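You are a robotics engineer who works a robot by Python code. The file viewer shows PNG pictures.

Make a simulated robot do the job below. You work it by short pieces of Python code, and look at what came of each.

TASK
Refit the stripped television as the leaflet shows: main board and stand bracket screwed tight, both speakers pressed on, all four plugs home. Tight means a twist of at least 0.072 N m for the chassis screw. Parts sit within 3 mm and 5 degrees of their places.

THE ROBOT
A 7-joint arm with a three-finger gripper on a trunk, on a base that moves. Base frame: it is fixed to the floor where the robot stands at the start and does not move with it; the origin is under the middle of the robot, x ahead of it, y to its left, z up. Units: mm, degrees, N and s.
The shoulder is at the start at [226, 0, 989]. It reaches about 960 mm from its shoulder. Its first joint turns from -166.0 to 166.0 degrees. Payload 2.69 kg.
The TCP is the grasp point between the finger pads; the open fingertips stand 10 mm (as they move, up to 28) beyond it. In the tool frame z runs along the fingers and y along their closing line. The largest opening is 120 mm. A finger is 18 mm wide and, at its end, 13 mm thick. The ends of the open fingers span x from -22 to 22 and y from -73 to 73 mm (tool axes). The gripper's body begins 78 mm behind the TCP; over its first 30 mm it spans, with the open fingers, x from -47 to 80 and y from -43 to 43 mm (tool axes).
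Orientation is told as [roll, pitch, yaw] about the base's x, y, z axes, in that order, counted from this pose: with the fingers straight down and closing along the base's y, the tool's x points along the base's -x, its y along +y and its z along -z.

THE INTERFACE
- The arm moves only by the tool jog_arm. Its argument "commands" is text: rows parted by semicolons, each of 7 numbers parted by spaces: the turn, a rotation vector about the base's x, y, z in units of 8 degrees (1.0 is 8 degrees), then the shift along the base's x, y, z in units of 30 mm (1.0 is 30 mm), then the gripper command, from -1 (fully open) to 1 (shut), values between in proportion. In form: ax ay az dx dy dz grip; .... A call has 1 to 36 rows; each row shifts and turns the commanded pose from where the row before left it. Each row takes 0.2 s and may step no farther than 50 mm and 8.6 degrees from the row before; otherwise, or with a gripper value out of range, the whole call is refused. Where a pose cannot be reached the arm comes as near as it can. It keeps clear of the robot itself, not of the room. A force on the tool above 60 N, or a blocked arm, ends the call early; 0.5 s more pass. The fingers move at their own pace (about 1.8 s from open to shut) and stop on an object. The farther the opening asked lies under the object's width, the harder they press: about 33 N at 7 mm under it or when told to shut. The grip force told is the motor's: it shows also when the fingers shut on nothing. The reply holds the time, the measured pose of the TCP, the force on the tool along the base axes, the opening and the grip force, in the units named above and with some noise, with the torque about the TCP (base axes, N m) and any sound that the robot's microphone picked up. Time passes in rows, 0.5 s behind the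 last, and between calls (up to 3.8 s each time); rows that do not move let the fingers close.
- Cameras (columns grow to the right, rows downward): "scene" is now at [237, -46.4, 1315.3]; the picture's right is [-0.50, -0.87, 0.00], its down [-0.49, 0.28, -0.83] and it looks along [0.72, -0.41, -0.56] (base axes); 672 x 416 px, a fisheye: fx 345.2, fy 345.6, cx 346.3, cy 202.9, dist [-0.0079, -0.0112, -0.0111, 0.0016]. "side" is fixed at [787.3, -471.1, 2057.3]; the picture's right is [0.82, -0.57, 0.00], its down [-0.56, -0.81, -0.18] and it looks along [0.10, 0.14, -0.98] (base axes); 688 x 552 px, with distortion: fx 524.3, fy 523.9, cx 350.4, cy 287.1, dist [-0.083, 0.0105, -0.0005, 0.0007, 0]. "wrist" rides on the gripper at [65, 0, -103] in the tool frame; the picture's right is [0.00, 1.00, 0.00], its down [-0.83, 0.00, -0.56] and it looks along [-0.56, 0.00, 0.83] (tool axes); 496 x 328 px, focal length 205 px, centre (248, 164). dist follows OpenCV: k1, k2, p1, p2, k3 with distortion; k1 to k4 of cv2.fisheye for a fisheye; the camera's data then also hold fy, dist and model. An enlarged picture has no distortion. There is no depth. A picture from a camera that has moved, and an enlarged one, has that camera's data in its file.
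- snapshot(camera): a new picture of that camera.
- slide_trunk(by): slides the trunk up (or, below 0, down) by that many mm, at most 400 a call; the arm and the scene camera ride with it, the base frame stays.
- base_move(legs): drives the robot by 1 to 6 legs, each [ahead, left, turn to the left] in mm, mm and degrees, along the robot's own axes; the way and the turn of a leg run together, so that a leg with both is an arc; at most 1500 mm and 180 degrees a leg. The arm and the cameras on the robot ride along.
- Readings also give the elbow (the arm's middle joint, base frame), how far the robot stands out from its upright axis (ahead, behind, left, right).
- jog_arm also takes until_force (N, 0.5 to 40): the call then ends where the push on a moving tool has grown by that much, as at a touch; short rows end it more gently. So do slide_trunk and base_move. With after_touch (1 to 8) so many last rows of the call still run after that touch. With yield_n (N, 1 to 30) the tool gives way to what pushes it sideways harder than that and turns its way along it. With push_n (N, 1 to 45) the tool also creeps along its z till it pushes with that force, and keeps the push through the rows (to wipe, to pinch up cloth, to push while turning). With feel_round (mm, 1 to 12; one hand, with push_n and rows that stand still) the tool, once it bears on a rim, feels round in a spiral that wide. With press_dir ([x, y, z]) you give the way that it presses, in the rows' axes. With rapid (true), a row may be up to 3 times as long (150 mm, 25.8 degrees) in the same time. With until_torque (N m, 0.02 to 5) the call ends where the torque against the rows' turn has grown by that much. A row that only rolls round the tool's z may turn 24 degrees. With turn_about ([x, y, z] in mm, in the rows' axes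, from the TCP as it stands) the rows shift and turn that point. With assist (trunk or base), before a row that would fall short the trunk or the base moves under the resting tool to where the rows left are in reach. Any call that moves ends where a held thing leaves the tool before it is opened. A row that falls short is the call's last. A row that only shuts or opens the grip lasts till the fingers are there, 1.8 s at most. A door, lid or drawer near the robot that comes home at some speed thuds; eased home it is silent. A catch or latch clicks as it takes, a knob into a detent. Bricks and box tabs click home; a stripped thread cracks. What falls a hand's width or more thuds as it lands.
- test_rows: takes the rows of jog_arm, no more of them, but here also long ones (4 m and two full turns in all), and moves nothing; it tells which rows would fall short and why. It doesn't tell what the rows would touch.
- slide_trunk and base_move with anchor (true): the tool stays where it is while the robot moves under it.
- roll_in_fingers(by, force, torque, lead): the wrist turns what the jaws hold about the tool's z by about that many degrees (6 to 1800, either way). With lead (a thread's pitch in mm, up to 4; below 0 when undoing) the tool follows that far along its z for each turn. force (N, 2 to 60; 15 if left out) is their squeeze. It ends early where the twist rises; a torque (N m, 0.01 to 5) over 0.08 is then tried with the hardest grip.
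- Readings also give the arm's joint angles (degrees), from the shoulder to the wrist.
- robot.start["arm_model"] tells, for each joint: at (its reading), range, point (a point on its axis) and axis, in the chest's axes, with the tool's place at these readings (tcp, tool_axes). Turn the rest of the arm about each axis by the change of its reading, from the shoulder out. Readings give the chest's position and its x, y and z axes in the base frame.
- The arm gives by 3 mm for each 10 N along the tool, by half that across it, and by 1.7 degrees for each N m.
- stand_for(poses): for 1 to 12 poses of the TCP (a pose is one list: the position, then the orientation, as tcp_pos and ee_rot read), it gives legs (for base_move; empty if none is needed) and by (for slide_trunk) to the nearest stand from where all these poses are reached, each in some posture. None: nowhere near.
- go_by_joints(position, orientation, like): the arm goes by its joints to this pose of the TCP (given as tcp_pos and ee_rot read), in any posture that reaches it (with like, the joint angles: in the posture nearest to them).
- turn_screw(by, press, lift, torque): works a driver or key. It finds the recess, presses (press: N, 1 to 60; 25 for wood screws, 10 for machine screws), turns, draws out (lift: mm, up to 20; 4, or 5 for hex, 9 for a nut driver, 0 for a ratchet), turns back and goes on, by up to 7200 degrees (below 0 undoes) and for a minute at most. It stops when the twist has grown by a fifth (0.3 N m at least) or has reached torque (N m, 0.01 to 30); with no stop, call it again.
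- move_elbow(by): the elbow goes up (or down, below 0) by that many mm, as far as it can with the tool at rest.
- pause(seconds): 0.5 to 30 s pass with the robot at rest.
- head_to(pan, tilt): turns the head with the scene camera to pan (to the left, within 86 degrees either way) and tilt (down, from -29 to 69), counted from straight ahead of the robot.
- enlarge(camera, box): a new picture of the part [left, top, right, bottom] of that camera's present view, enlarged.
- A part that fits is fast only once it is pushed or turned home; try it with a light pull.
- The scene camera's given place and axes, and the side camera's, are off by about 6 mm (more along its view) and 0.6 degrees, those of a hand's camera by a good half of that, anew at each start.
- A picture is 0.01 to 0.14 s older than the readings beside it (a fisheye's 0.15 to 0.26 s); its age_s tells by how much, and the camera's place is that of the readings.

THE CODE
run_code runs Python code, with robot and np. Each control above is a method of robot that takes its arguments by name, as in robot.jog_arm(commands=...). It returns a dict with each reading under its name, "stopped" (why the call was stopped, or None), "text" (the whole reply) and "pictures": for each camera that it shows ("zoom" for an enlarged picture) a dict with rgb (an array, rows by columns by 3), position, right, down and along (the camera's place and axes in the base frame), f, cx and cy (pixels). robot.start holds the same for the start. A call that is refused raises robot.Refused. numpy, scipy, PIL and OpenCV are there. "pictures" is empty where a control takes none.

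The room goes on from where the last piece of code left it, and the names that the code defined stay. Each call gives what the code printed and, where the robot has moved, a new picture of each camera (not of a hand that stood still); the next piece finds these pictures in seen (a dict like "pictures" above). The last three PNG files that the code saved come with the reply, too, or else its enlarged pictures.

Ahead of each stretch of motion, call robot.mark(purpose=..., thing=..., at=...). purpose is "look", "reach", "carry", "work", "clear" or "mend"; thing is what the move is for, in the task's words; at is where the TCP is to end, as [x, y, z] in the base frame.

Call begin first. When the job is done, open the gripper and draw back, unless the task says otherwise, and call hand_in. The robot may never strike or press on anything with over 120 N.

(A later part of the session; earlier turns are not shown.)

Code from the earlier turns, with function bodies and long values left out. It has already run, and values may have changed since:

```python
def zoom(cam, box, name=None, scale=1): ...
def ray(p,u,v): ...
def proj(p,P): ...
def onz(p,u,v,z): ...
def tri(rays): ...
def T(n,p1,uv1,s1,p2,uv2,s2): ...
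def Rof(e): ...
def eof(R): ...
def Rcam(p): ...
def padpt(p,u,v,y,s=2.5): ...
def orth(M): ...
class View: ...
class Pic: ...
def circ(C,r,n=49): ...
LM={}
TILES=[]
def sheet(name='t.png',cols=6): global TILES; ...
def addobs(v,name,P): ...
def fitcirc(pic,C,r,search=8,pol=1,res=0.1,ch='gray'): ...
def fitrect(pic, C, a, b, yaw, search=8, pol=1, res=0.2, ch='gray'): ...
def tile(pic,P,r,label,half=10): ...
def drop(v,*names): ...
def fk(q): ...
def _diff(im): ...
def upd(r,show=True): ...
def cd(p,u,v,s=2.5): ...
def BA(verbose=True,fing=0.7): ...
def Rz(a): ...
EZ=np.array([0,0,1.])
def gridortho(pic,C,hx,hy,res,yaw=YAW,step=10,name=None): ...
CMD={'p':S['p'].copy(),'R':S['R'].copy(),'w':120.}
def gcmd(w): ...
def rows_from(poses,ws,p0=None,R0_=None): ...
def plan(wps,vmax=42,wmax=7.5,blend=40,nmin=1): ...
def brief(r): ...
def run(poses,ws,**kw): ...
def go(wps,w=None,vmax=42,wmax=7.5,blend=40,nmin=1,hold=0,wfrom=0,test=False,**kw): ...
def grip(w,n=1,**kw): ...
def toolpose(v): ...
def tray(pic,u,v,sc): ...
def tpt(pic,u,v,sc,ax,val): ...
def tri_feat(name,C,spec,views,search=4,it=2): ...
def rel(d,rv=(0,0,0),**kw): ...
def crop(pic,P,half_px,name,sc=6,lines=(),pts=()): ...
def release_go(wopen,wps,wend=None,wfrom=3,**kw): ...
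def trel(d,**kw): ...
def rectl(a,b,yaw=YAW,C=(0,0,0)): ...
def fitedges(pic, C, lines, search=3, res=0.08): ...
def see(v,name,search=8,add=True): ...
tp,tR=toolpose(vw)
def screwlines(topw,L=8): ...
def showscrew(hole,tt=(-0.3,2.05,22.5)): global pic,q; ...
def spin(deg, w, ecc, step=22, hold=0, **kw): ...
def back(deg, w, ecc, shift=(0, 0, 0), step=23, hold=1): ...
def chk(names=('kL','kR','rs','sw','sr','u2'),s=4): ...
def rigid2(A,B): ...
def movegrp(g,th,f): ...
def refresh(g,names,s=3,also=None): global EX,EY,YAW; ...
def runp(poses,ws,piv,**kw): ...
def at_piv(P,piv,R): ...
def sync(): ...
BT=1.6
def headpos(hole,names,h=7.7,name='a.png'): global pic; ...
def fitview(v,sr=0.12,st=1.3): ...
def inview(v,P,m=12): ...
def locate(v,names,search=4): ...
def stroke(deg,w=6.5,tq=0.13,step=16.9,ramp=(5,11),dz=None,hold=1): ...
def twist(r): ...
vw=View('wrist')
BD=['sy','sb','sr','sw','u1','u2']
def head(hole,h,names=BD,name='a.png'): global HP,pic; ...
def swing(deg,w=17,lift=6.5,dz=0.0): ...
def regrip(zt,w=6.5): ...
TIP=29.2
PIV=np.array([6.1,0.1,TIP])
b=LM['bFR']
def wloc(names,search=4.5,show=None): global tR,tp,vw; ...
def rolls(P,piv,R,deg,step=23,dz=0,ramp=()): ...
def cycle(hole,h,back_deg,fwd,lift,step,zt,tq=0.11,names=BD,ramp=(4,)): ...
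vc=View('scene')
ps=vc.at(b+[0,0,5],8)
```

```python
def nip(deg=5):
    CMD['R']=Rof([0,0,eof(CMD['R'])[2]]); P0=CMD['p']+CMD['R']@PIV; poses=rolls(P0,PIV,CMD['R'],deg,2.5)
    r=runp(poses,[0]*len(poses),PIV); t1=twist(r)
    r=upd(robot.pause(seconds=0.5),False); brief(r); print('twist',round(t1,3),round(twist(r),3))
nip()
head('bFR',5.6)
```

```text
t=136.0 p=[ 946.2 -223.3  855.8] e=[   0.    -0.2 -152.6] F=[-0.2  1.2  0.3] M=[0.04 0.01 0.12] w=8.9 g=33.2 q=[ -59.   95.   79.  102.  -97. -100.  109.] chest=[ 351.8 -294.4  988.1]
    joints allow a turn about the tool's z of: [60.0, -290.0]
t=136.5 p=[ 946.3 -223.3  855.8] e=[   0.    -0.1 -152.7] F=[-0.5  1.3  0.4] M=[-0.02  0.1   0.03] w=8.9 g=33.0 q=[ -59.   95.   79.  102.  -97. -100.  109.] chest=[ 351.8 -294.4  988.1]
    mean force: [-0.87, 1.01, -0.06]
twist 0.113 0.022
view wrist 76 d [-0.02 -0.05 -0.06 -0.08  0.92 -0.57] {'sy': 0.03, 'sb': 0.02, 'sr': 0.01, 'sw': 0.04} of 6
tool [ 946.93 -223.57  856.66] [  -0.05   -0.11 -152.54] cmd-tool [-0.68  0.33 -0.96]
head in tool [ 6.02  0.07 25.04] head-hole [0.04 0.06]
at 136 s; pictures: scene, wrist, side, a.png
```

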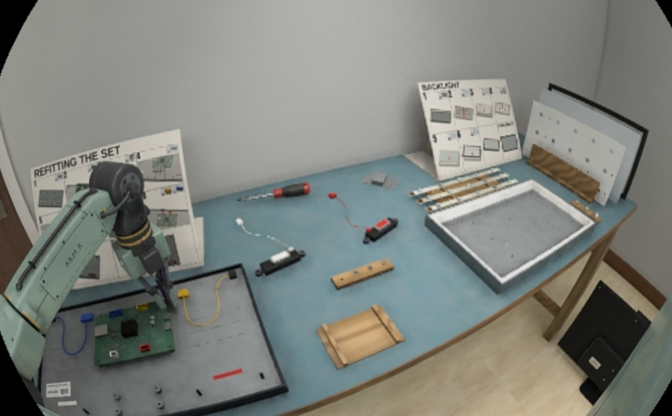

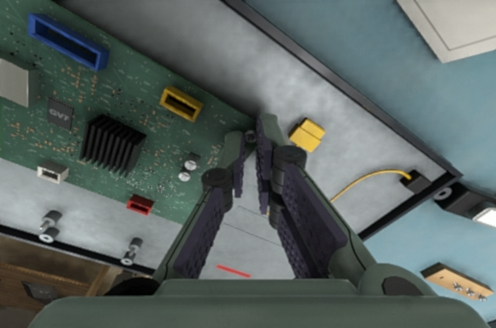

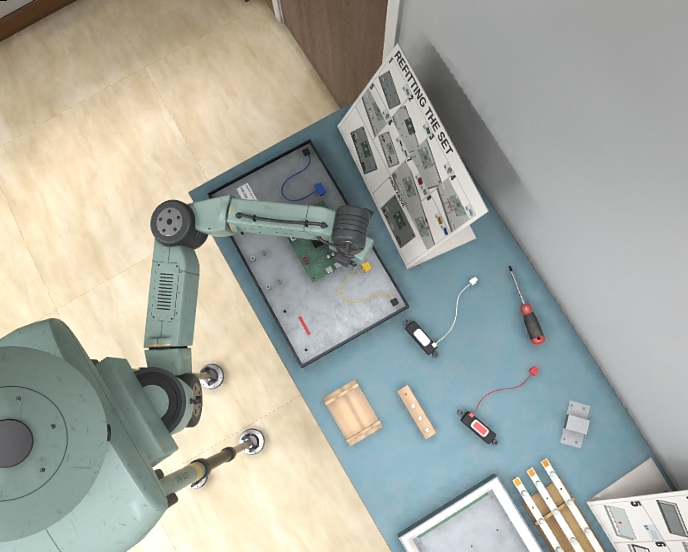

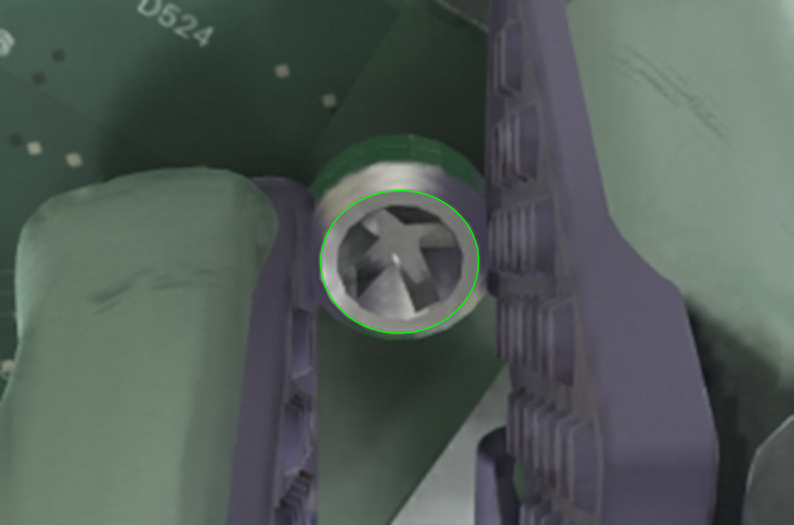

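```python
sync(); CMD['R']=Rof([0,0,-152.6])
PIV=np.array([-6.3,0.1,TIP]); Rg=Rof([0,0,-3.4]); s=LM['s1']
robot.mark(purpose='reach',thing='chassis screw',at=[865,-595,840])
pg=at_piv(s,[-6.3,0.1,24.5],Rg)[0]
wp=[(CMD['p']+[0,0,35],[0,0,-145]),(pg+[0,0,50],[0,0,-12]),(pg+[0,0,9],Rg)]
r=release_go(18,wp,blend=22,wmax=8.3)
wloc(['s1','s2','s3'],show='s1'); sheet()
```

```text
t=141.5 p=[ 864.9 -597.3  848.6] e=[ 0.   0.  -3.9] F=[ 0.1  1.  -0.3] M=[ 0.02 -0.01  0.01] w=17.4 g=0.0 q=[ -15.  108.   91.   99. -107.  -87.  -80.] chest=[ 353.4 -296.1  987. ]
    joints allow a turn about the tool's z of: [250.0, -100.0]
    aim [ 864.7  -595.54  849.44] err [ 0.2  -1.76 -0.84] [ 0.   0.  -0.5]
view wrist 77 d [ 0.04  0.02 -0.06 -0.93  0.39 -0.1 ] {'s1': 0.06, 's2': 0.06, 's3': 0.02} of 3
tool [ 865.82 -597.28  849.11] [ 0.13 -0.1  -3.78] cmd-tool [-1.12  1.74  0.34]
s1 [-5.02  1.73 33.18]
at 142 s; pictures: scene, wrist, side, t.png
```

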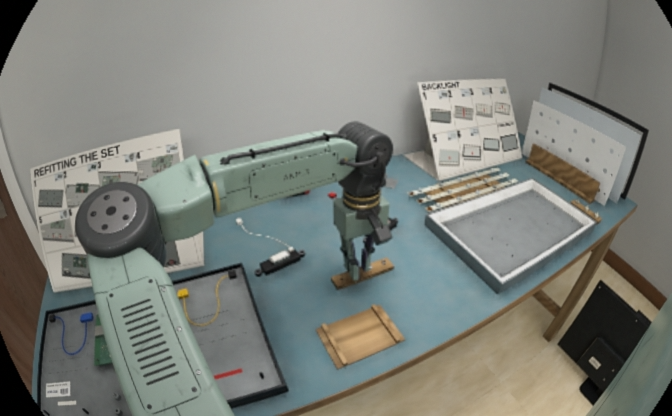

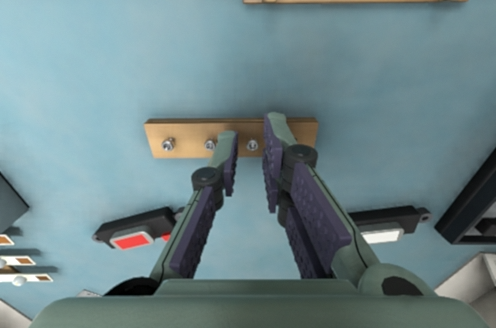

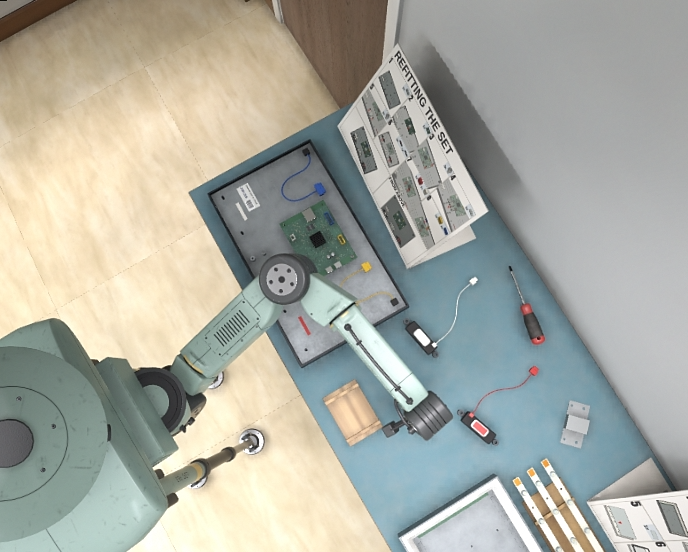

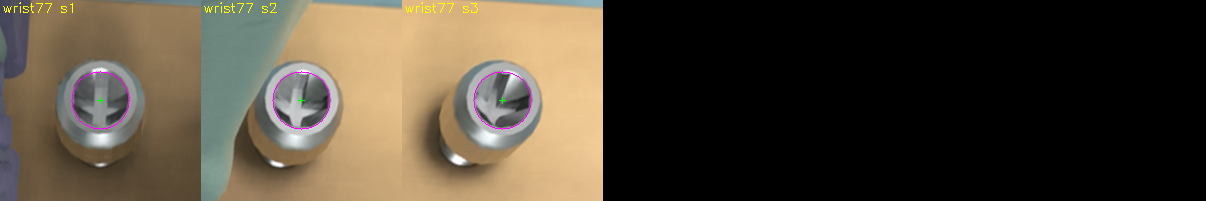

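```python
refresh('bd',['sy','sb','sw','u1'],3); TILES.clear()
def pick_screw(k,names,gx):
    sync(); r=go([(at_piv(LM[k],[gx,0.1,24.3],CMD['R'])[0],None)],vmax=8,hold=1)
    wloc(names); t=tR.T@(LM[k]-tp); print('screw in tool',t); TILES.clear(); sync()
    pp=at_piv(LM[k],[gx,0.1,24.3],CMD['R'])[0]
    if abs(t[0]-gx)<0.8 and abs(t[1])<0.9 and abs(t[2]-24.3)<1: r=grip(0)
    else: r=run([(pp,CMD['R'])]*2,[CMD['w'],0])
    wloc(names); t=tR.T@(LM[k]-tp); print('screw in tool',t); sheet()
    vw.at(LM[k],12).save('a.png',1.6); return t
t=pick_screw('s1',['s1','s2','s3'],-6.4)
```

```text
bd turn 0.01 shift [-0.04  0.02] res [0.04 0.04 0.05 0.07]
t=142.5 p=[ 864.4 -594.6  839.8] e=[ 0.  0. -4.] F=[-0.1  0.7  0. ] M=[ 0.    0.   -0.02] w=17.4 g=0.1 q=[ -15.  107.   92.  100. -107.  -85.  -80.] chest=[ 351.8 -295.1  989. ]
    joints allow a turn about the tool's z of: [250.0, -100.0]
    aim [ 864.6  -595.53  840.24] err [-0.2   0.93 -0.44] [ 0.   0.  -0.6]
view wrist 78 d [ 0.01 -0.   -0.02  0.08  0.02 -0.17] {'s1': 0.01, 's2': 0.01, 's3': 0.01} of 3
tool [ 864.22 -593.8   839.48] [-0.01 -0.22 -3.86] cmd-tool [ 0.39 -1.73  0.77]
screw in tool [-6.81 -1.55 23.56]
t=143.4 p=[ 864.8 -595.5  841.2] e=[ 0.  0. -4.] F=[ 0.1  0.6 -0.5] M=[ 0.04 -0.02  0.03] w=8.9 g=31.5 q=[ -15.  107.   92.  100. -107.  -85.  -80.] chest=[ 351.8 -295.1  989. ]
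    joints allow a turn about the tool's z of: [250.0, -100.0]
    aim [ 864.6  -595.53  840.24] err [0.2  0.03 0.96] [ 0.   0.  -0.6]
view wrist 79 d [-0.    0.02 -0.01 -0.49 -0.11 -1.02] {'s1': 0.04, 's2': 0.07, 's3': 0.03} of 3
tool [ 864.75 -595.38  840.05] [ 0.03 -0.15 -3.79] cmd-tool [-0.14 -0.15  0.19]
screw in tool [-6.2  -0.03 24.13]
at 143 s; pictures: scene, wrist, side, t.png, a.png
```

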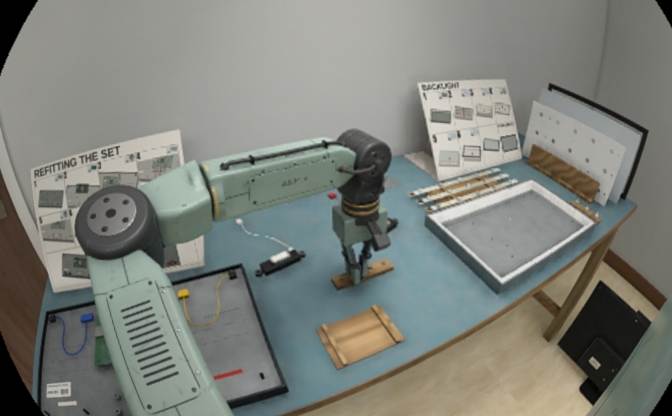

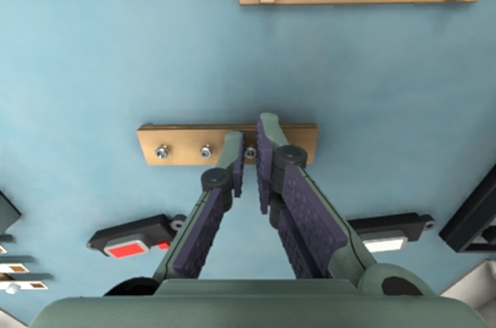

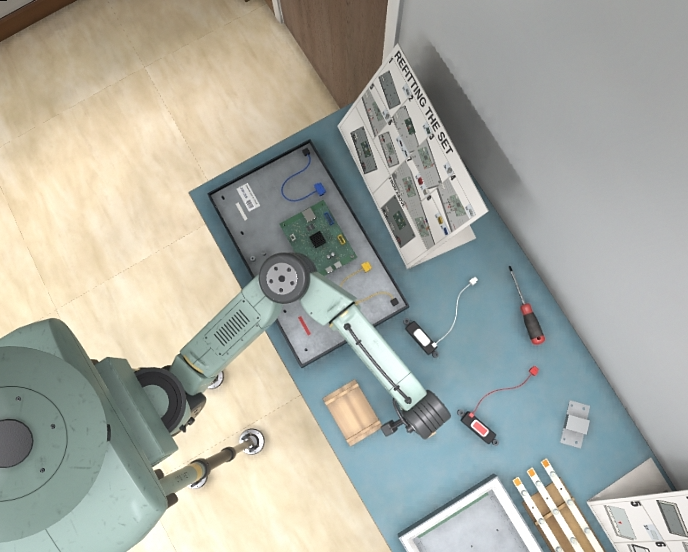

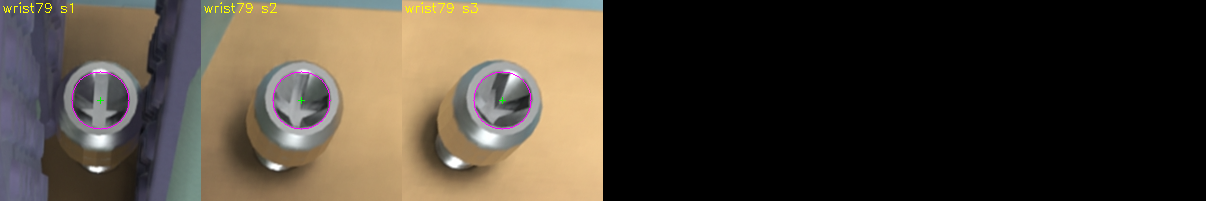

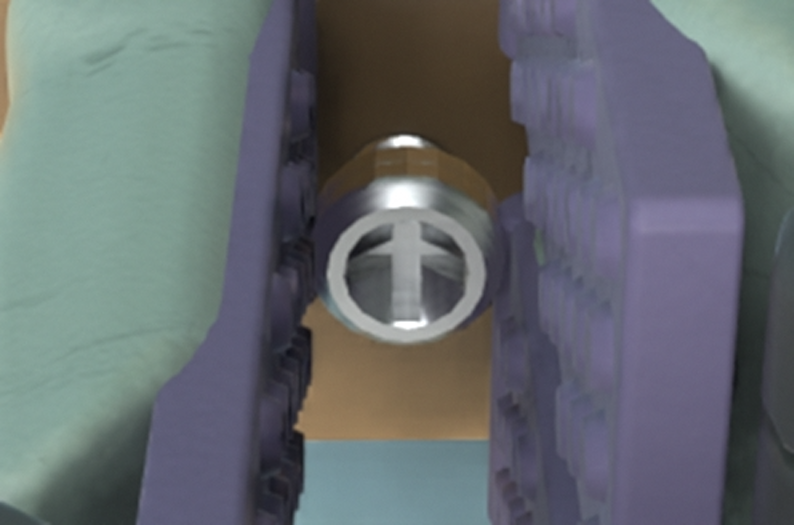

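```python
sync(); b=LM['bNR']; PIV=np.array([-6.2,0.05,TIP]); Rg=Rof([0,0,122])
ph=at_piv(b,[-6.2,0.05,42.5],Rg)[0]
wp=[(CMD['p']+[0,0,14],None),(CMD['p']+[0,15,52],[0,0,8]),(ph+[0,0,24],[0,0,115]),(ph,Rg)]
go(wp,blend=22,wmax=8.3,hold=1,test=True)
robot.mark(purpose='carry',thing='chassis screw',at=[float(x) for x in ph-[0,0,9]])
r=go(wp,blend=22,wmax=8.3,hold=1)
ALL=BD+['kL','kR','rs','ws']
wloc(ALL,show='bNR'); sheet()
vc=View('scene'); locate(vc,['sy','sr','rs','sw'],2); TILES.clear()
def screwlines(topw,L=8): return [circ(topw,3.6),circ(topw-[0,0,4],4.5),circ(topw-[0,0,4+L],2.5)]
showscrew('bNR',(-6.2,0.05,24.1))
```

```text
19 every row is in reach
t=147.4 p=[ 848.6 -218.3  867.6] e=[ -0.1  -0.2 121.5] F=[0.3 0.1 0.2] M=[ 0.02  0.05 -0.01] w=8.9 g=32.9 q=[ -75.  112.   83.  120. -112.  -85. -168.] chest=[ 354.  -295.2  986.8]
    joints allow a turn about the tool's z of: [340.0, 0.0]
    aim [ 849.94 -217.79  868.51] err [-1.34 -0.51 -0.91] [ 0.22  0.02 -0.5 ]
view wrist 80 d [-0.02 -0.04 -0.05 -0.03 -0.06  1.38] {'sy': 0.03, 'sb': 0.04, 'sw': 0.07, 'u1': 0.03, 'u2': 0.12, 'kL': 0.02, 'rs': 0.04} of 9
tool [ 848.49 -217.8   868.82] [ -0.05  -0.21 121.72] cmd-tool [ 1.45  0.01 -0.31]
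bNR [-5.29 -1.12 42.83]
view scene 81 d [ 0.05  0.09  0.05  0.94 -0.24 -0.04] {'sy': 0.11, 'sr': 0.05, 'rs': 0.04, 'sw': 0.06} of 4
at 147 s; pictures: scene, wrist, side, t.png, a.png, b.png
```

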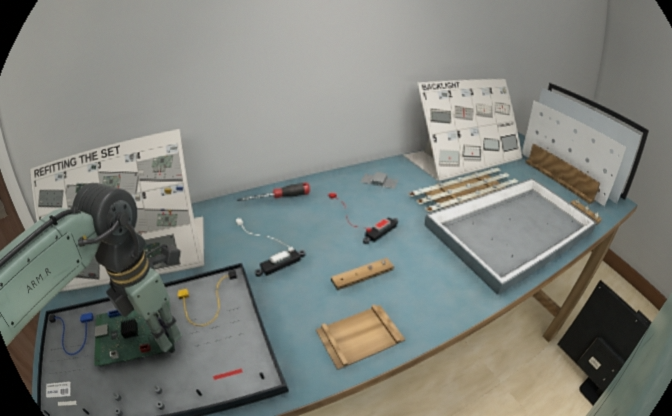

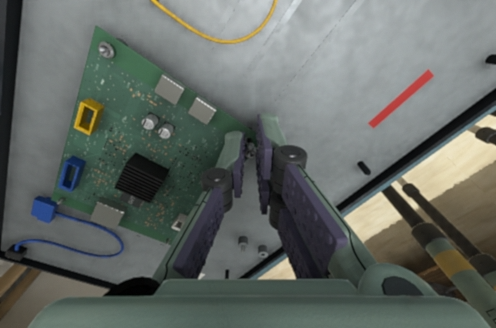

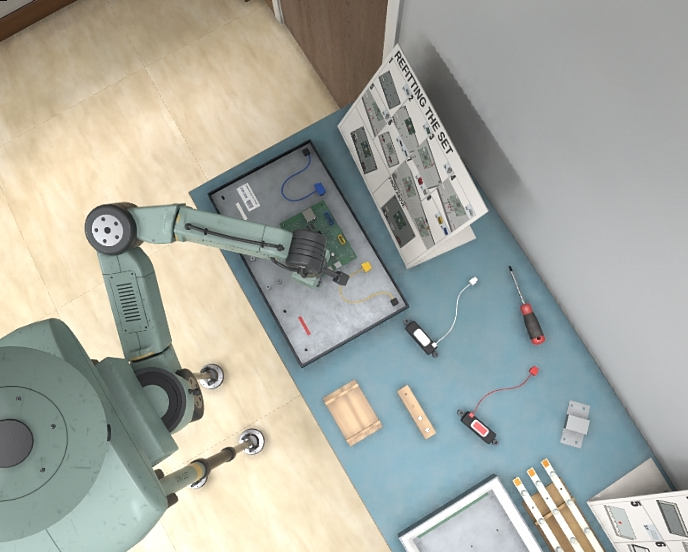

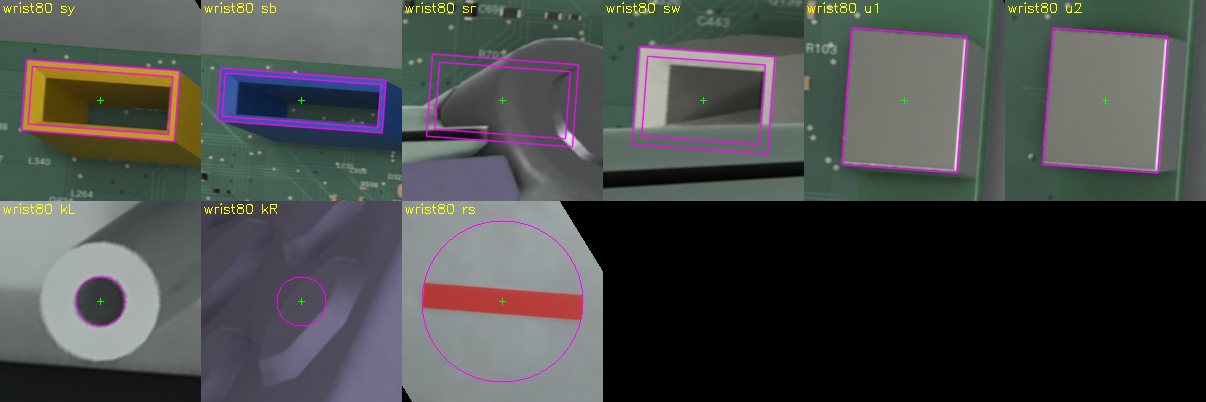

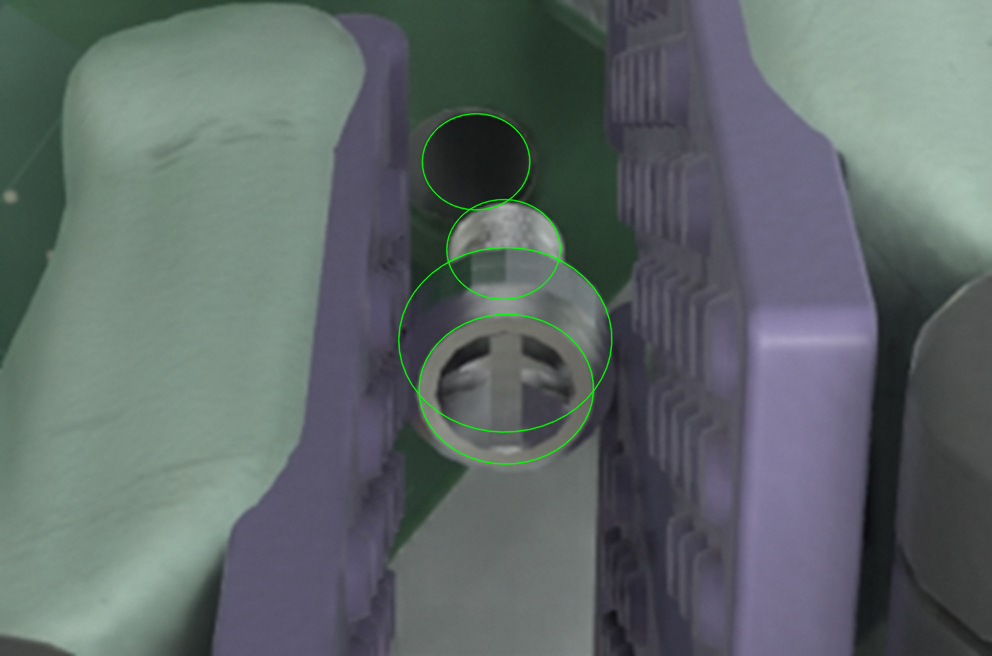

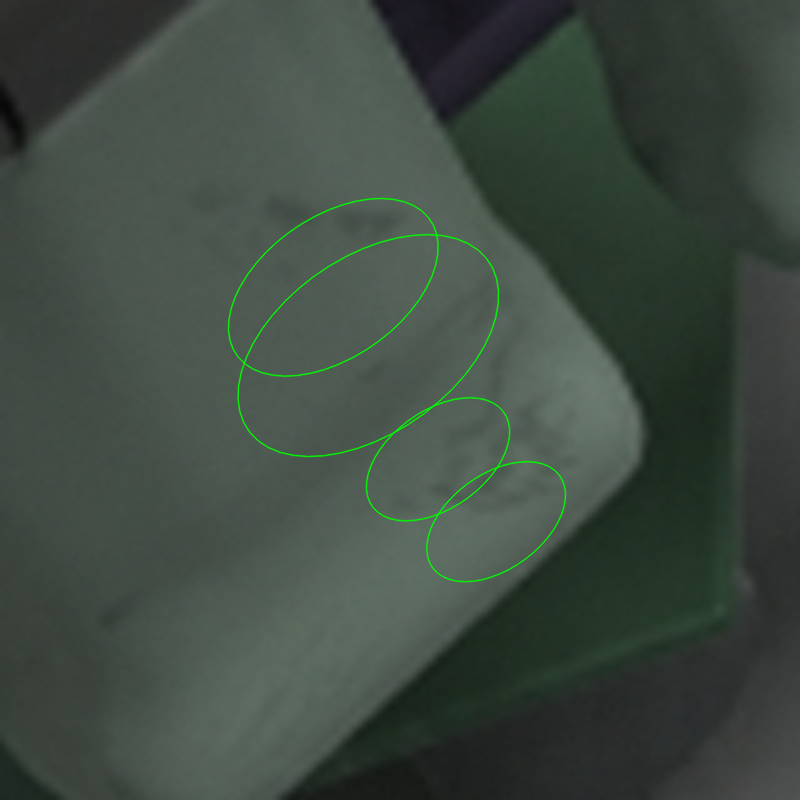

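```python
def set_in(hole,names,sxy,zhover=38.8,depth=8,tol=0.55):
    for it in range(3):
        t=tR.T@(LM[hole]-tp)
        if it and np.hypot(t[0]-sxy[0],t[1]-sxy[1])<(1.0 if it==1 else 1.2): break
        sync(); go([(at_piv(LM[hole],[sxy[0],sxy[1],zhover],CMD['R'])[0],None)],vmax=6,hold=1)
        wloc(names,show=hole); TILES.clear()
    sync(); t=tR.T@(LM[hole]-tp); p1=at_piv(LM[hole],[sxy[0],sxy[1],t[2]-0.3],CMD['R'])[0]
    poses=[(p1-EZ*1.2*i,CMD['R']) for i in range(int(depth/1.2)+1)]
    r=run(poses,[0]*len(poses),until_force=3.5)
    wloc(names,show=hole); TILES.clear(); return r
r=set_in('bNR',ALL,(-6.25,0.1))
head('bNR',(tR.T@(b-tp))[2]-24.1,ALL)
```

```text
t=148.4 p=[ 850.1 -218.4  864.9] e=[ -0.1  -0.2 121.4] F=[0.6 0.1 1.2] M=[-0.01 -0.02 -0.03] w=8.9 g=33.0 q=[ -74.  111.   84.  120. -111.  -85. -168.] chest=[ 354.1 -295.2  986.8]
    joints allow a turn about the tool's z of: [340.0, 0.0]
    aim [ 850.01 -217.81  864.81] err [ 0.09 -0.59  0.09] [ 0.22  0.02 -0.6 ]
view wrist 82 d [ 0.09  0.01 -0.04  0.36 -0.37  2.28] {'sy': 0.07, 'sb': 0.07, 'sw': 0.11, 'u1': 0.06, 'u2': 0.13, 'kL': 0.08, 'rs': 0.05} of 9
tool [ 851.02 -218.83  865.61] [ -0.06  -0.2  121.58] cmd-tool [-1.01  1.03 -0.8 ]
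bNR [-7.51  0.51 39.62]
t=149.1 p=[ 849.7 -217.2  864.6] e=[ -0.1  -0.1 121.4] F=[-0.5 -0.7  0.3] M=[0.03 0.   0.03] w=8.9 g=33.0 q=[ -75.  111.   84.  120. -111.  -85. -167.] chest=[ 354.  -295.2  986.8]
    joints allow a turn about the tool's z of: [340.0, 0.0]
    aim [ 850.01 -217.81  864.81] err [-0.31  0.61 -0.21] [ 0.14 -0.03 -0.6 ]
view wrist 83 d [ 0.   -0.05 -0.1  -0.13  0.02  0.32] {'sy': 0.03, 'sb': 0.02, 'sw': 0.03, 'u1': 0.03, 'u2': 0.1, 'kL': 0.02, 'rs': 0.02} of 9
tool [ 850.4  -217.21  865.19] [ -0.08  -0.15 121.6 ] cmd-tool [-0.39 -0.6  -0.38]
bNR [-5.84  0.85 39.19]
t=150.9 p=[ 849.2 -219.9  858.5] e=[ -0.1  -0.2 121.4] F=[ 0.2 -0.4  0.5] M=[ 0.01 -0.03  0.  ] w=8.9 g=32.7 q=[ -74.  111.   84.  121. -111.  -84. -168.] chest=[ 354.  -295.2  986.8]
    joints allow a turn about the tool's z of: [340.0, 0.0] | stopped in row 7: the force on the tool changed by as much as was asked; the commanded pose now lies on the row's line, as far along as the tool got
    aim [ 850.01 -217.81  857.7 ] err [-0.81 -2.09  0.8 ] [ 0.22  0.02 -0.6 ]
view wrist 84 d [-0.04 -0.05 -0.05 -0.12  0.19  1.18] {'sy': 0.04, 'sb': 0.01, 'sw': 0.03, 'u1': 0.03, 'u2': 0.12, 'kL': 0.13, 'kR': 0.19, 'rs': 0.07} of 9
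tool [ 849.97 -217.97  858.91] [ -0.08  -0.19 121.6 ] cmd-tool [-0.77 -1.93 -0.41]
bNR [-6.26  0.07 32.92]
view wrist 85 d [-0.04 -0.05 -0.05 -0.12  0.19  1.18] {'sy': 0.04, 'sb': 0.01, 'sw': 0.03, 'u1': 0.03, 'u2': 0.12, 'kL': 0.12, 'kR': 0.18, 'rs': 0.07} of 9
tool [ 849.97 -217.98  858.9 ] [ -0.09  -0.19 121.6 ] cmd-tool [-0.77 -1.92 -0.4 ]
head in tool [-6.34  0.09 24.1 ] head-hole [-0.05  0.02]
at 151 s; pictures: scene, wrist, side, a.png
```

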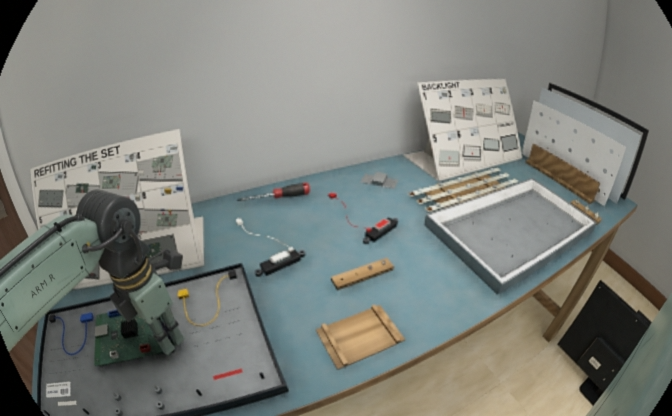

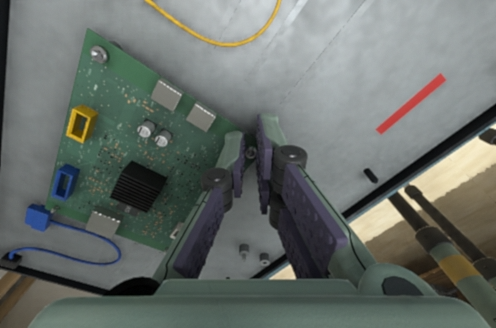

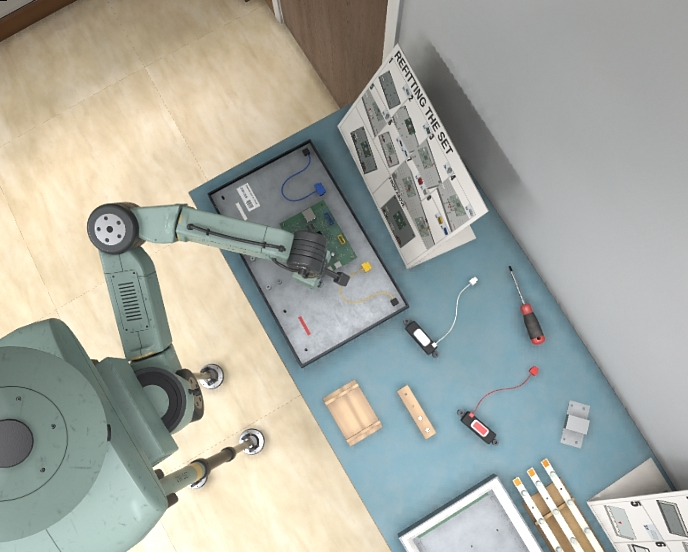

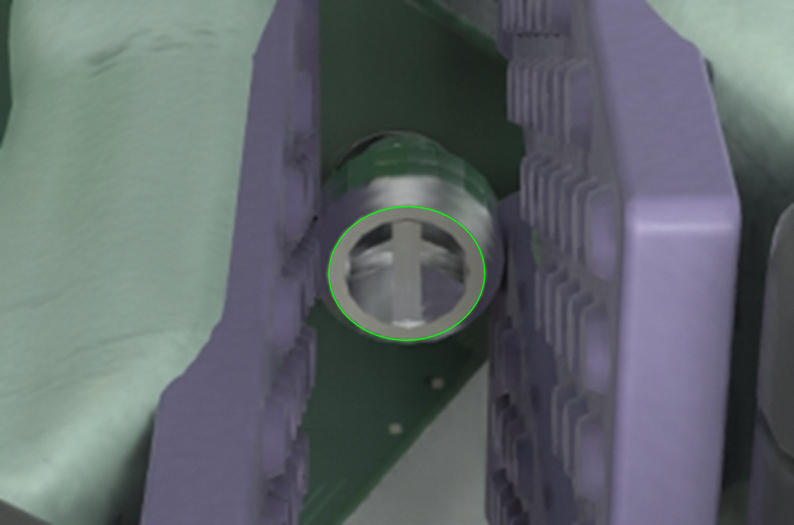

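```python
robot.mark(purpose='work',thing='chassis screw',at=[847,-213,857])
sync(); PIV=np.array([-6.3,0.09,TIP]); CMD['R']=Rof([0,0,121.5])
P0=CMD['p']+CMD['R']@PIV; poses=rolls(P0,PIV,CMD['R'],328,ramp=(5,11)); poses+=[poses[-1]]
r=runp(poses,[0]*len(poses),PIV,push_n=2.5,until_torque=0.15); print(twist(r))
wloc(ALL,show='bNR'); head('bNR',(tR.T@(b-tp))[2]-24.1,ALL)
```

```text
t=155.7 p=[ 852.3 -215.5  857.2] e=[  0.1   0.1 153.4] F=[-1.1 -2.2  3.9] M=[0.   0.06 0.02] w=8.9 g=33.1 q=[ -67.   80.   67.  120.  -93. -115.  154.] chest=[ 353.8 -295.2  986.9]
    joints allow a turn about the tool's z of: [10.0, -330.0]
0.004629216872259277
view wrist 86 d [0.12 0.07 0.31 0.9  1.31 1.15] {'sy': 0.01, 'sr': 0.06, 'sw': 0.02, 'u1': 0.07, 'u2': 0.06, 'kR': 0.07, 'rs': 0.04, 'ws': 0.03} of 9
tool [ 852.32 -215.28  858.3 ] [  0.06   0.04 153.96] cmd-tool [-0.04 -0.1   0.6 ]
bNR [-6.35  0.03 32.29]
view wrist 87 d [0.12 0.07 0.31 0.9  1.31 1.15] {'sy': 0.01, 'sr': 0.06, 'sw': 0.02, 'u1': 0.07, 'u2': 0.06, 'kR': 0.07, 'rs': 0.04, 'ws': 0.03} of 9
tool [ 852.32 -215.28  858.3 ] [  0.06   0.04 153.96] cmd-tool [-0.04 -0.1   0.6 ]
head in tool [-6.33  0.12 24.1 ] head-hole [-0.03 -0.08]
at 156 s; pictures: scene, wrist, side, a.png
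```

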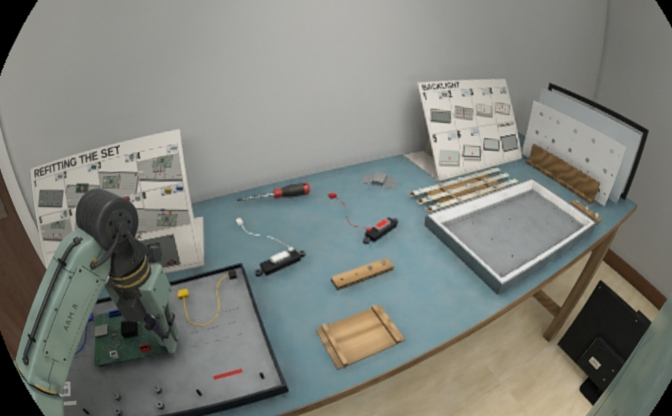

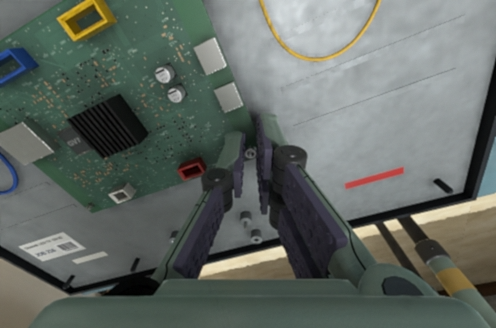

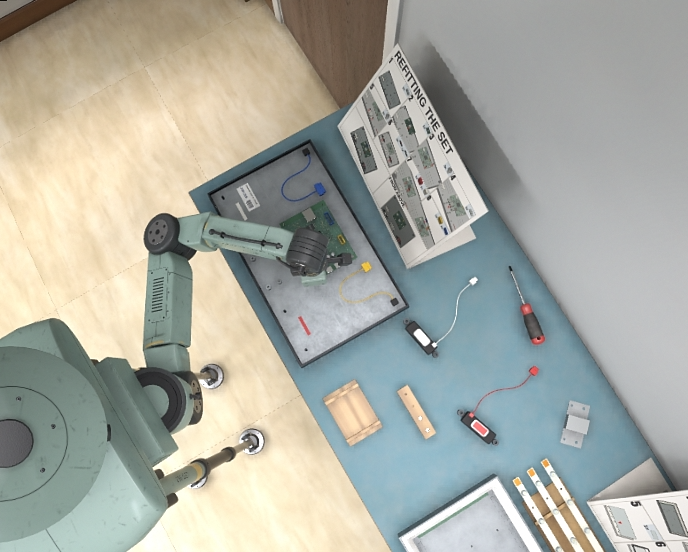

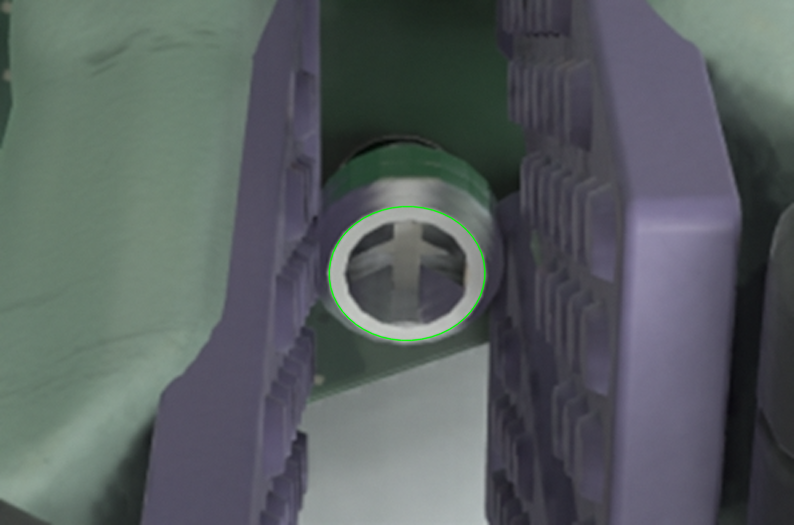

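```python
import io,contextlib
def quiet(f,*a,**k):
    with contextlib.redirect_stdout(io.StringIO()): return f(*a,**k)
def cycle(hole,h,gx,back_deg,fwd,lift,zt,step=17,tq=0.14,names=None,ramp=(5,11),w=15):
    names=names or ALL
    swing(back_deg,w=w,dz=max(-1,min(1.2,zt-(tp[2]-TIP))),lift=lift)
    PIV[:2]=[gx,0.1]; t=quiet(head,hole,h,names); print('   head in tool',t,'off',(HP-LM[hole])[:2],'tips',round(tp[2]-TIP-zt,2))
    assert np.linalg.norm((HP-LM[hole])[:2])<1.0
    if abs(t[0]-gx)<0.7 and abs(t[1])<0.7 and abs(tp[2]-TIP-zt)<0.45: sync(); r=grip(0)
    else: r=regrip(zt,0)
    t=quiet(head,hole,h,names); PIV[:2]=t[:2]; print('   head in tool',t,'off',(HP-LM[hole])[:2],'tips',round(tp[2]-TIP-zt,2))
    assert 4.6<abs(t[0])<8.4 and r['gripper_width']>8
    r=stroke(fwd,w=0,tq=tq,step=step,ramp=ramp)
    t=quiet(head,hole,h-0.8*fwd/360,names,name='b.png'); print('   head in tool',t,'off',(HP-LM[hole])[:2]); return r
h=8.19
for i in range(3):
    r=cycle('bNR',h,-6.1,324,324,6.5,b[2]+BT+1.5); h-=0.72
    if r['stopped']: break
```

```text
t=160.9 p=[ 849.  -219.1  857.2] e=[  0.2  -0.1 117.5] F=[ 0.6 -0.3 -0.2] M=[0.01 0.02 0.02] w=14.8 g=0.2 q=[ -74.  109.   84.  120. -110.  -86. -164.] chest=[ 354.  -295.2  986.7]
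    joints allow a turn about the tool's z of: [340.0, -10.0]
   head in tool [-6.21  0.33 23.26] off [-0.04 -0.08] tips -0.88
t=162.0 p=[ 848.6 -217.5  858.4] e=[  0.4  -0.2 117.5] F=[-1.3 -0.8  0.2] M=[-0.03 -0.01 -0.05] w=8.6 g=32.4 q=[ -74.  109.   84.  120. -110.  -86. -164.] chest=[ 354.  -295.2  986.7]
    mean force: [-1.61, -1.14, 0.03] | joints allow a turn about the tool's z of: [340.0, -10.0]
   head in tool [-5.86  0.11 24.06] off [-0.02 -0.06] tips -0.07
t=166.9 p=[ 851.5 -216.2  857.2] e=[  0.2   0.1 153.5] F=[ 0.7  1.2 -0.4] M=[ 0.04 -0.06  0.01] w=8.6 g=33.0 q=[ -72.   93.   75.  120. -101. -101.  156.] chest=[ 351.6 -295.4  988.5]
    joints allow a turn about the tool's z of: [10.0, -230.0]
   twist about the screw 0.018
   head in tool [-5.72  0.1  24.05] off [ 0.01 -0.05]
t=171.8 p=[ 850.  -218.3  858.7] e=[  0.3  -0.2 117.6] F=[ 0.7 -0.2 -0.2] M=[-0.02  0.02 -0.01] w=14.8 g=0.1 q=[ -74.  109.   84.  120. -110.  -86. -164.] chest=[ 351.5 -295.5  988.9]
    joints allow a turn about the tool's z of: [340.0, -10.0]
   head in tool [-6.06 -0.17 25.91] off [-0.01 -0.14] tips 1.06
t=172.9 p=[ 848.3 -217.7  857.7] e=[  0.2  -0.3 117.6] F=[ 2.   1.7 -0.4] M=[-0.02 -0.06  0.02] w=8.6 g=33.0 q=[ -74.  109.   84.  121. -110.  -86. -164.] chest=[ 351.6 -295.4  988.8]
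    mean force: [1.2, 0.96, 0.55] | joints allow a turn about the tool's z of: [340.0, -10.0]
   head in tool [-5.16  0.09 24.39] off [-0.04 -0.09] tips -0.46
t=177.5 p=[ 850.5 -216.1  857.6] e=[ -0.2  -0.1 153.4] F=[-0.8  3.9  0.4] M=[ 0.06 -0.02 -0.02] w=8.6 g=33.1 q=[ -72.   94.   76.  120. -101. -100.  156.] chest=[ 353.  -295.8  986.5]
    joints allow a turn about the tool's z of: [10.0, -220.0]
   twist about the screw -0.004
   head in tool [-5.13  0.09 24.56] off [-0.   -0.06]
t=183.1 p=[ 848.4 -218.1  858.2] e=[  0.1  -0.1 117.4] F=[-0.3  0.4  0.1] M=[0.01 0.01 0.  ] w=14.9 g=0.1 q=[ -74.  111.   84.  121. -111.  -85. -164.] chest=[ 352.9 -296.1  986.2]
    joints allow a turn about the tool's z of: [340.0, -10.0]
   head in tool [-6.02 -0.48 25.9 ] off [-0.04 -0.1 ] tips 0.34
t=183.8 p=[ 848.8 -217.8  858. ] e=[  0.1  -0.1 117.4] F=[ 1.7  0.9 -0.4] M=[ 0.06 -0.01  0.01] w=8.8 g=31.9 q=[ -74.  111.   84.  120. -111.  -85. -164.] chest=[ 353.  -296.   986.1]
    mean force: [0.84, 0.3, 0.14] | joints allow a turn about the tool's z of: [340.0, -10.0]
    aim [ 849.05 -218.23  858.65] err [-0.25  0.43 -0.65] [ 0.04  0.13 -0.1 ]
   head in tool [-5.71  0.1  25.2 ] off [-0.05 -0.07] tips -0.36
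t=189.0 p=[ 851.8 -215.6  857.2] e=[ -0.1  -0.2 153.7] F=[-0.9  1.  -3.5] M=[ 0.   -0.05  0.02] w=8.8 g=33.0 q=[ -72.   94.   75.  120. -101. -101.  156.] chest=[ 353.2 -296.   986.6]
    joints allow a turn about the tool's z of: [10.0, -220.0]
   twist about the screw 0.023
   head in tool [-5.78  0.11 25.32] off [ 0.   -0.07]
at 189 s; pictures: scene, wrist, side, a.png, b.png
```

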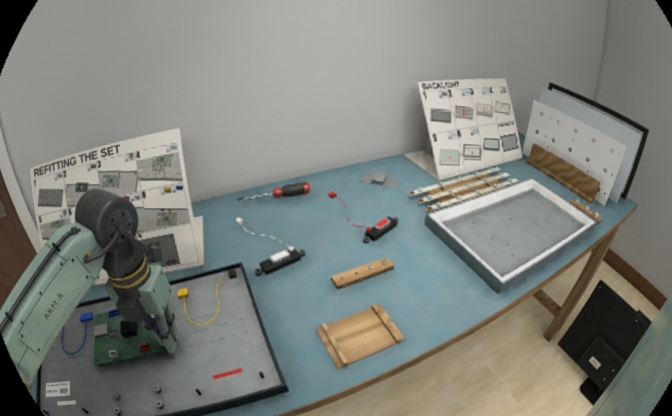

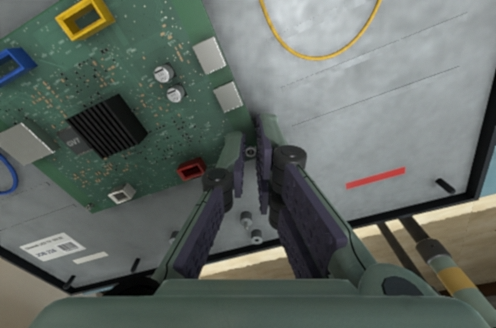

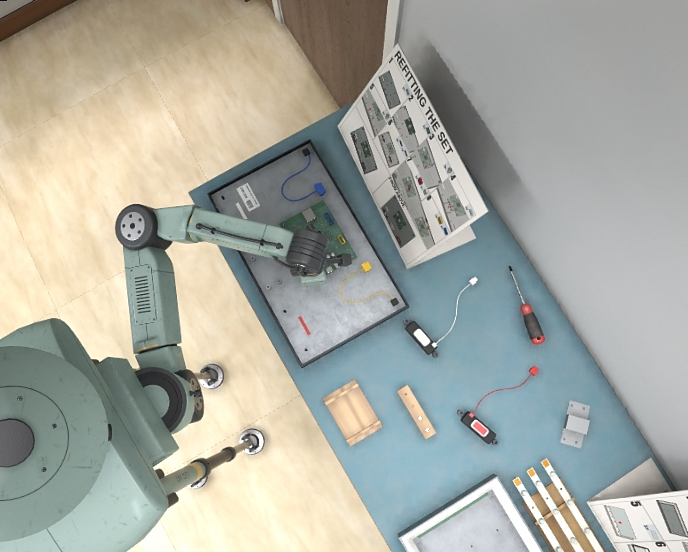

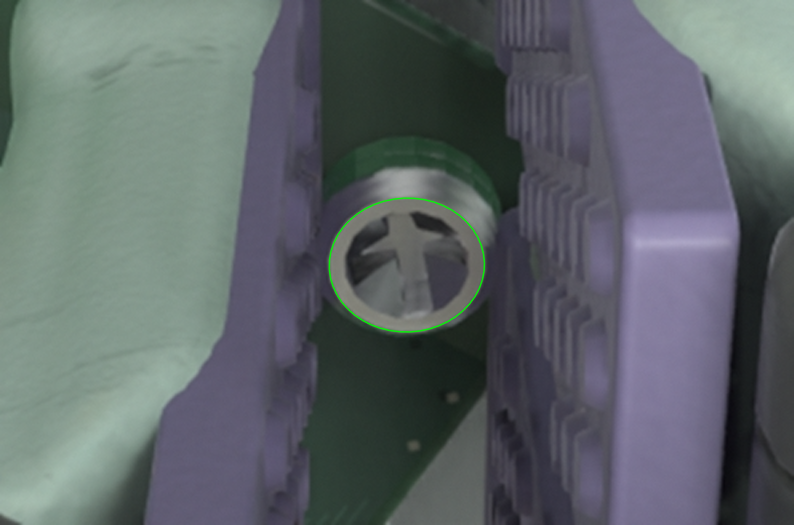

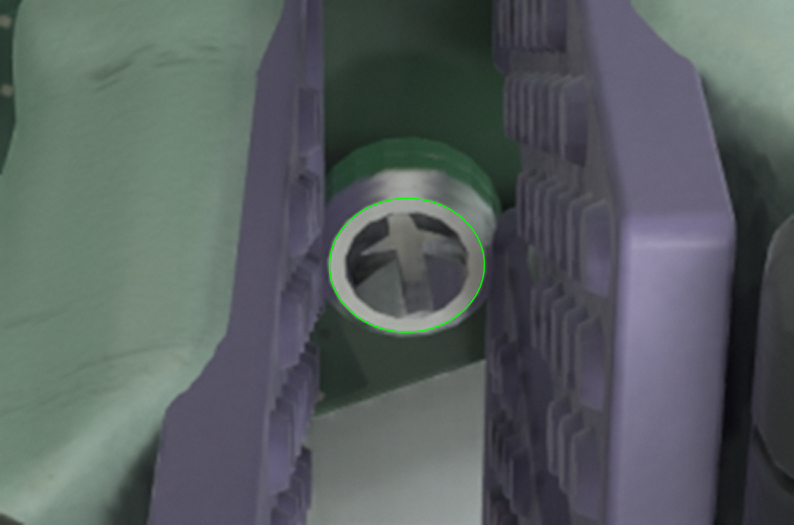

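```python
r=cycle('bNR',6.03,-6.2,300,270,6.5,b[2]+BT+1.0,step=8,tq=0.11,ramp=(4,))
```

```text
t=194.3 p=[ 846.3 -219.3  860.1] e=[ 0.3  0.  93.3] F=[1.  0.6 0.8] M=[ 0.    0.01 -0.03] w=14.7 g=0.0 q=[ -74.  108.   82.  121. -110.  -87. -141.] chest=[ 353.3 -294.5  986.2]
    joints allow a turn about the tool's z of: [310.0, -30.0]
   head in tool [-6.29 -0.53 28.43] off [-0.03 -0.09] tips 2.65
t=195.4 p=[ 846.9 -219.9  857.8] e=[ 0.4  0.  93.4] F=[-0.8 -0.3 -0.1] M=[0.06 0.02 0.03] w=8.9 g=33.2 q=[ -74.  108.   83.  121. -109.  -87. -141.] chest=[ 353.3 -294.5  986.2]
    mean force: [-0.63, 0.23, -0.13] | joints allow a turn about the tool's z of: [310.0, -30.0]
   head in tool [-6.82  0.08 24.63] off [-0.01 -0.09] tips -1.15
t=201.0 p=[ 842.9 -206.6  855.7] e=[ -0.2  -0.1 -61.8] F=[-1.1 -0.2 -0.1] M=[0.   0.06 0.  ] w=8.9 g=32.9 q=[ -74.   95.   76.  121. -102.  -99.   13.] chest=[ 353.1 -295.5  986. ]
    joints allow a turn about the tool's z of: [160.0, -190.0] | stopped in row 22: the torque grew by the amount asked; the commanded pose is now the measured one
   twist about the screw 0.007
   head in tool [-7.64  0.05 25.17] off [ 0.05 -0.09]
at 201 s; pictures: scene, wrist, side, a.png, b.png
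```

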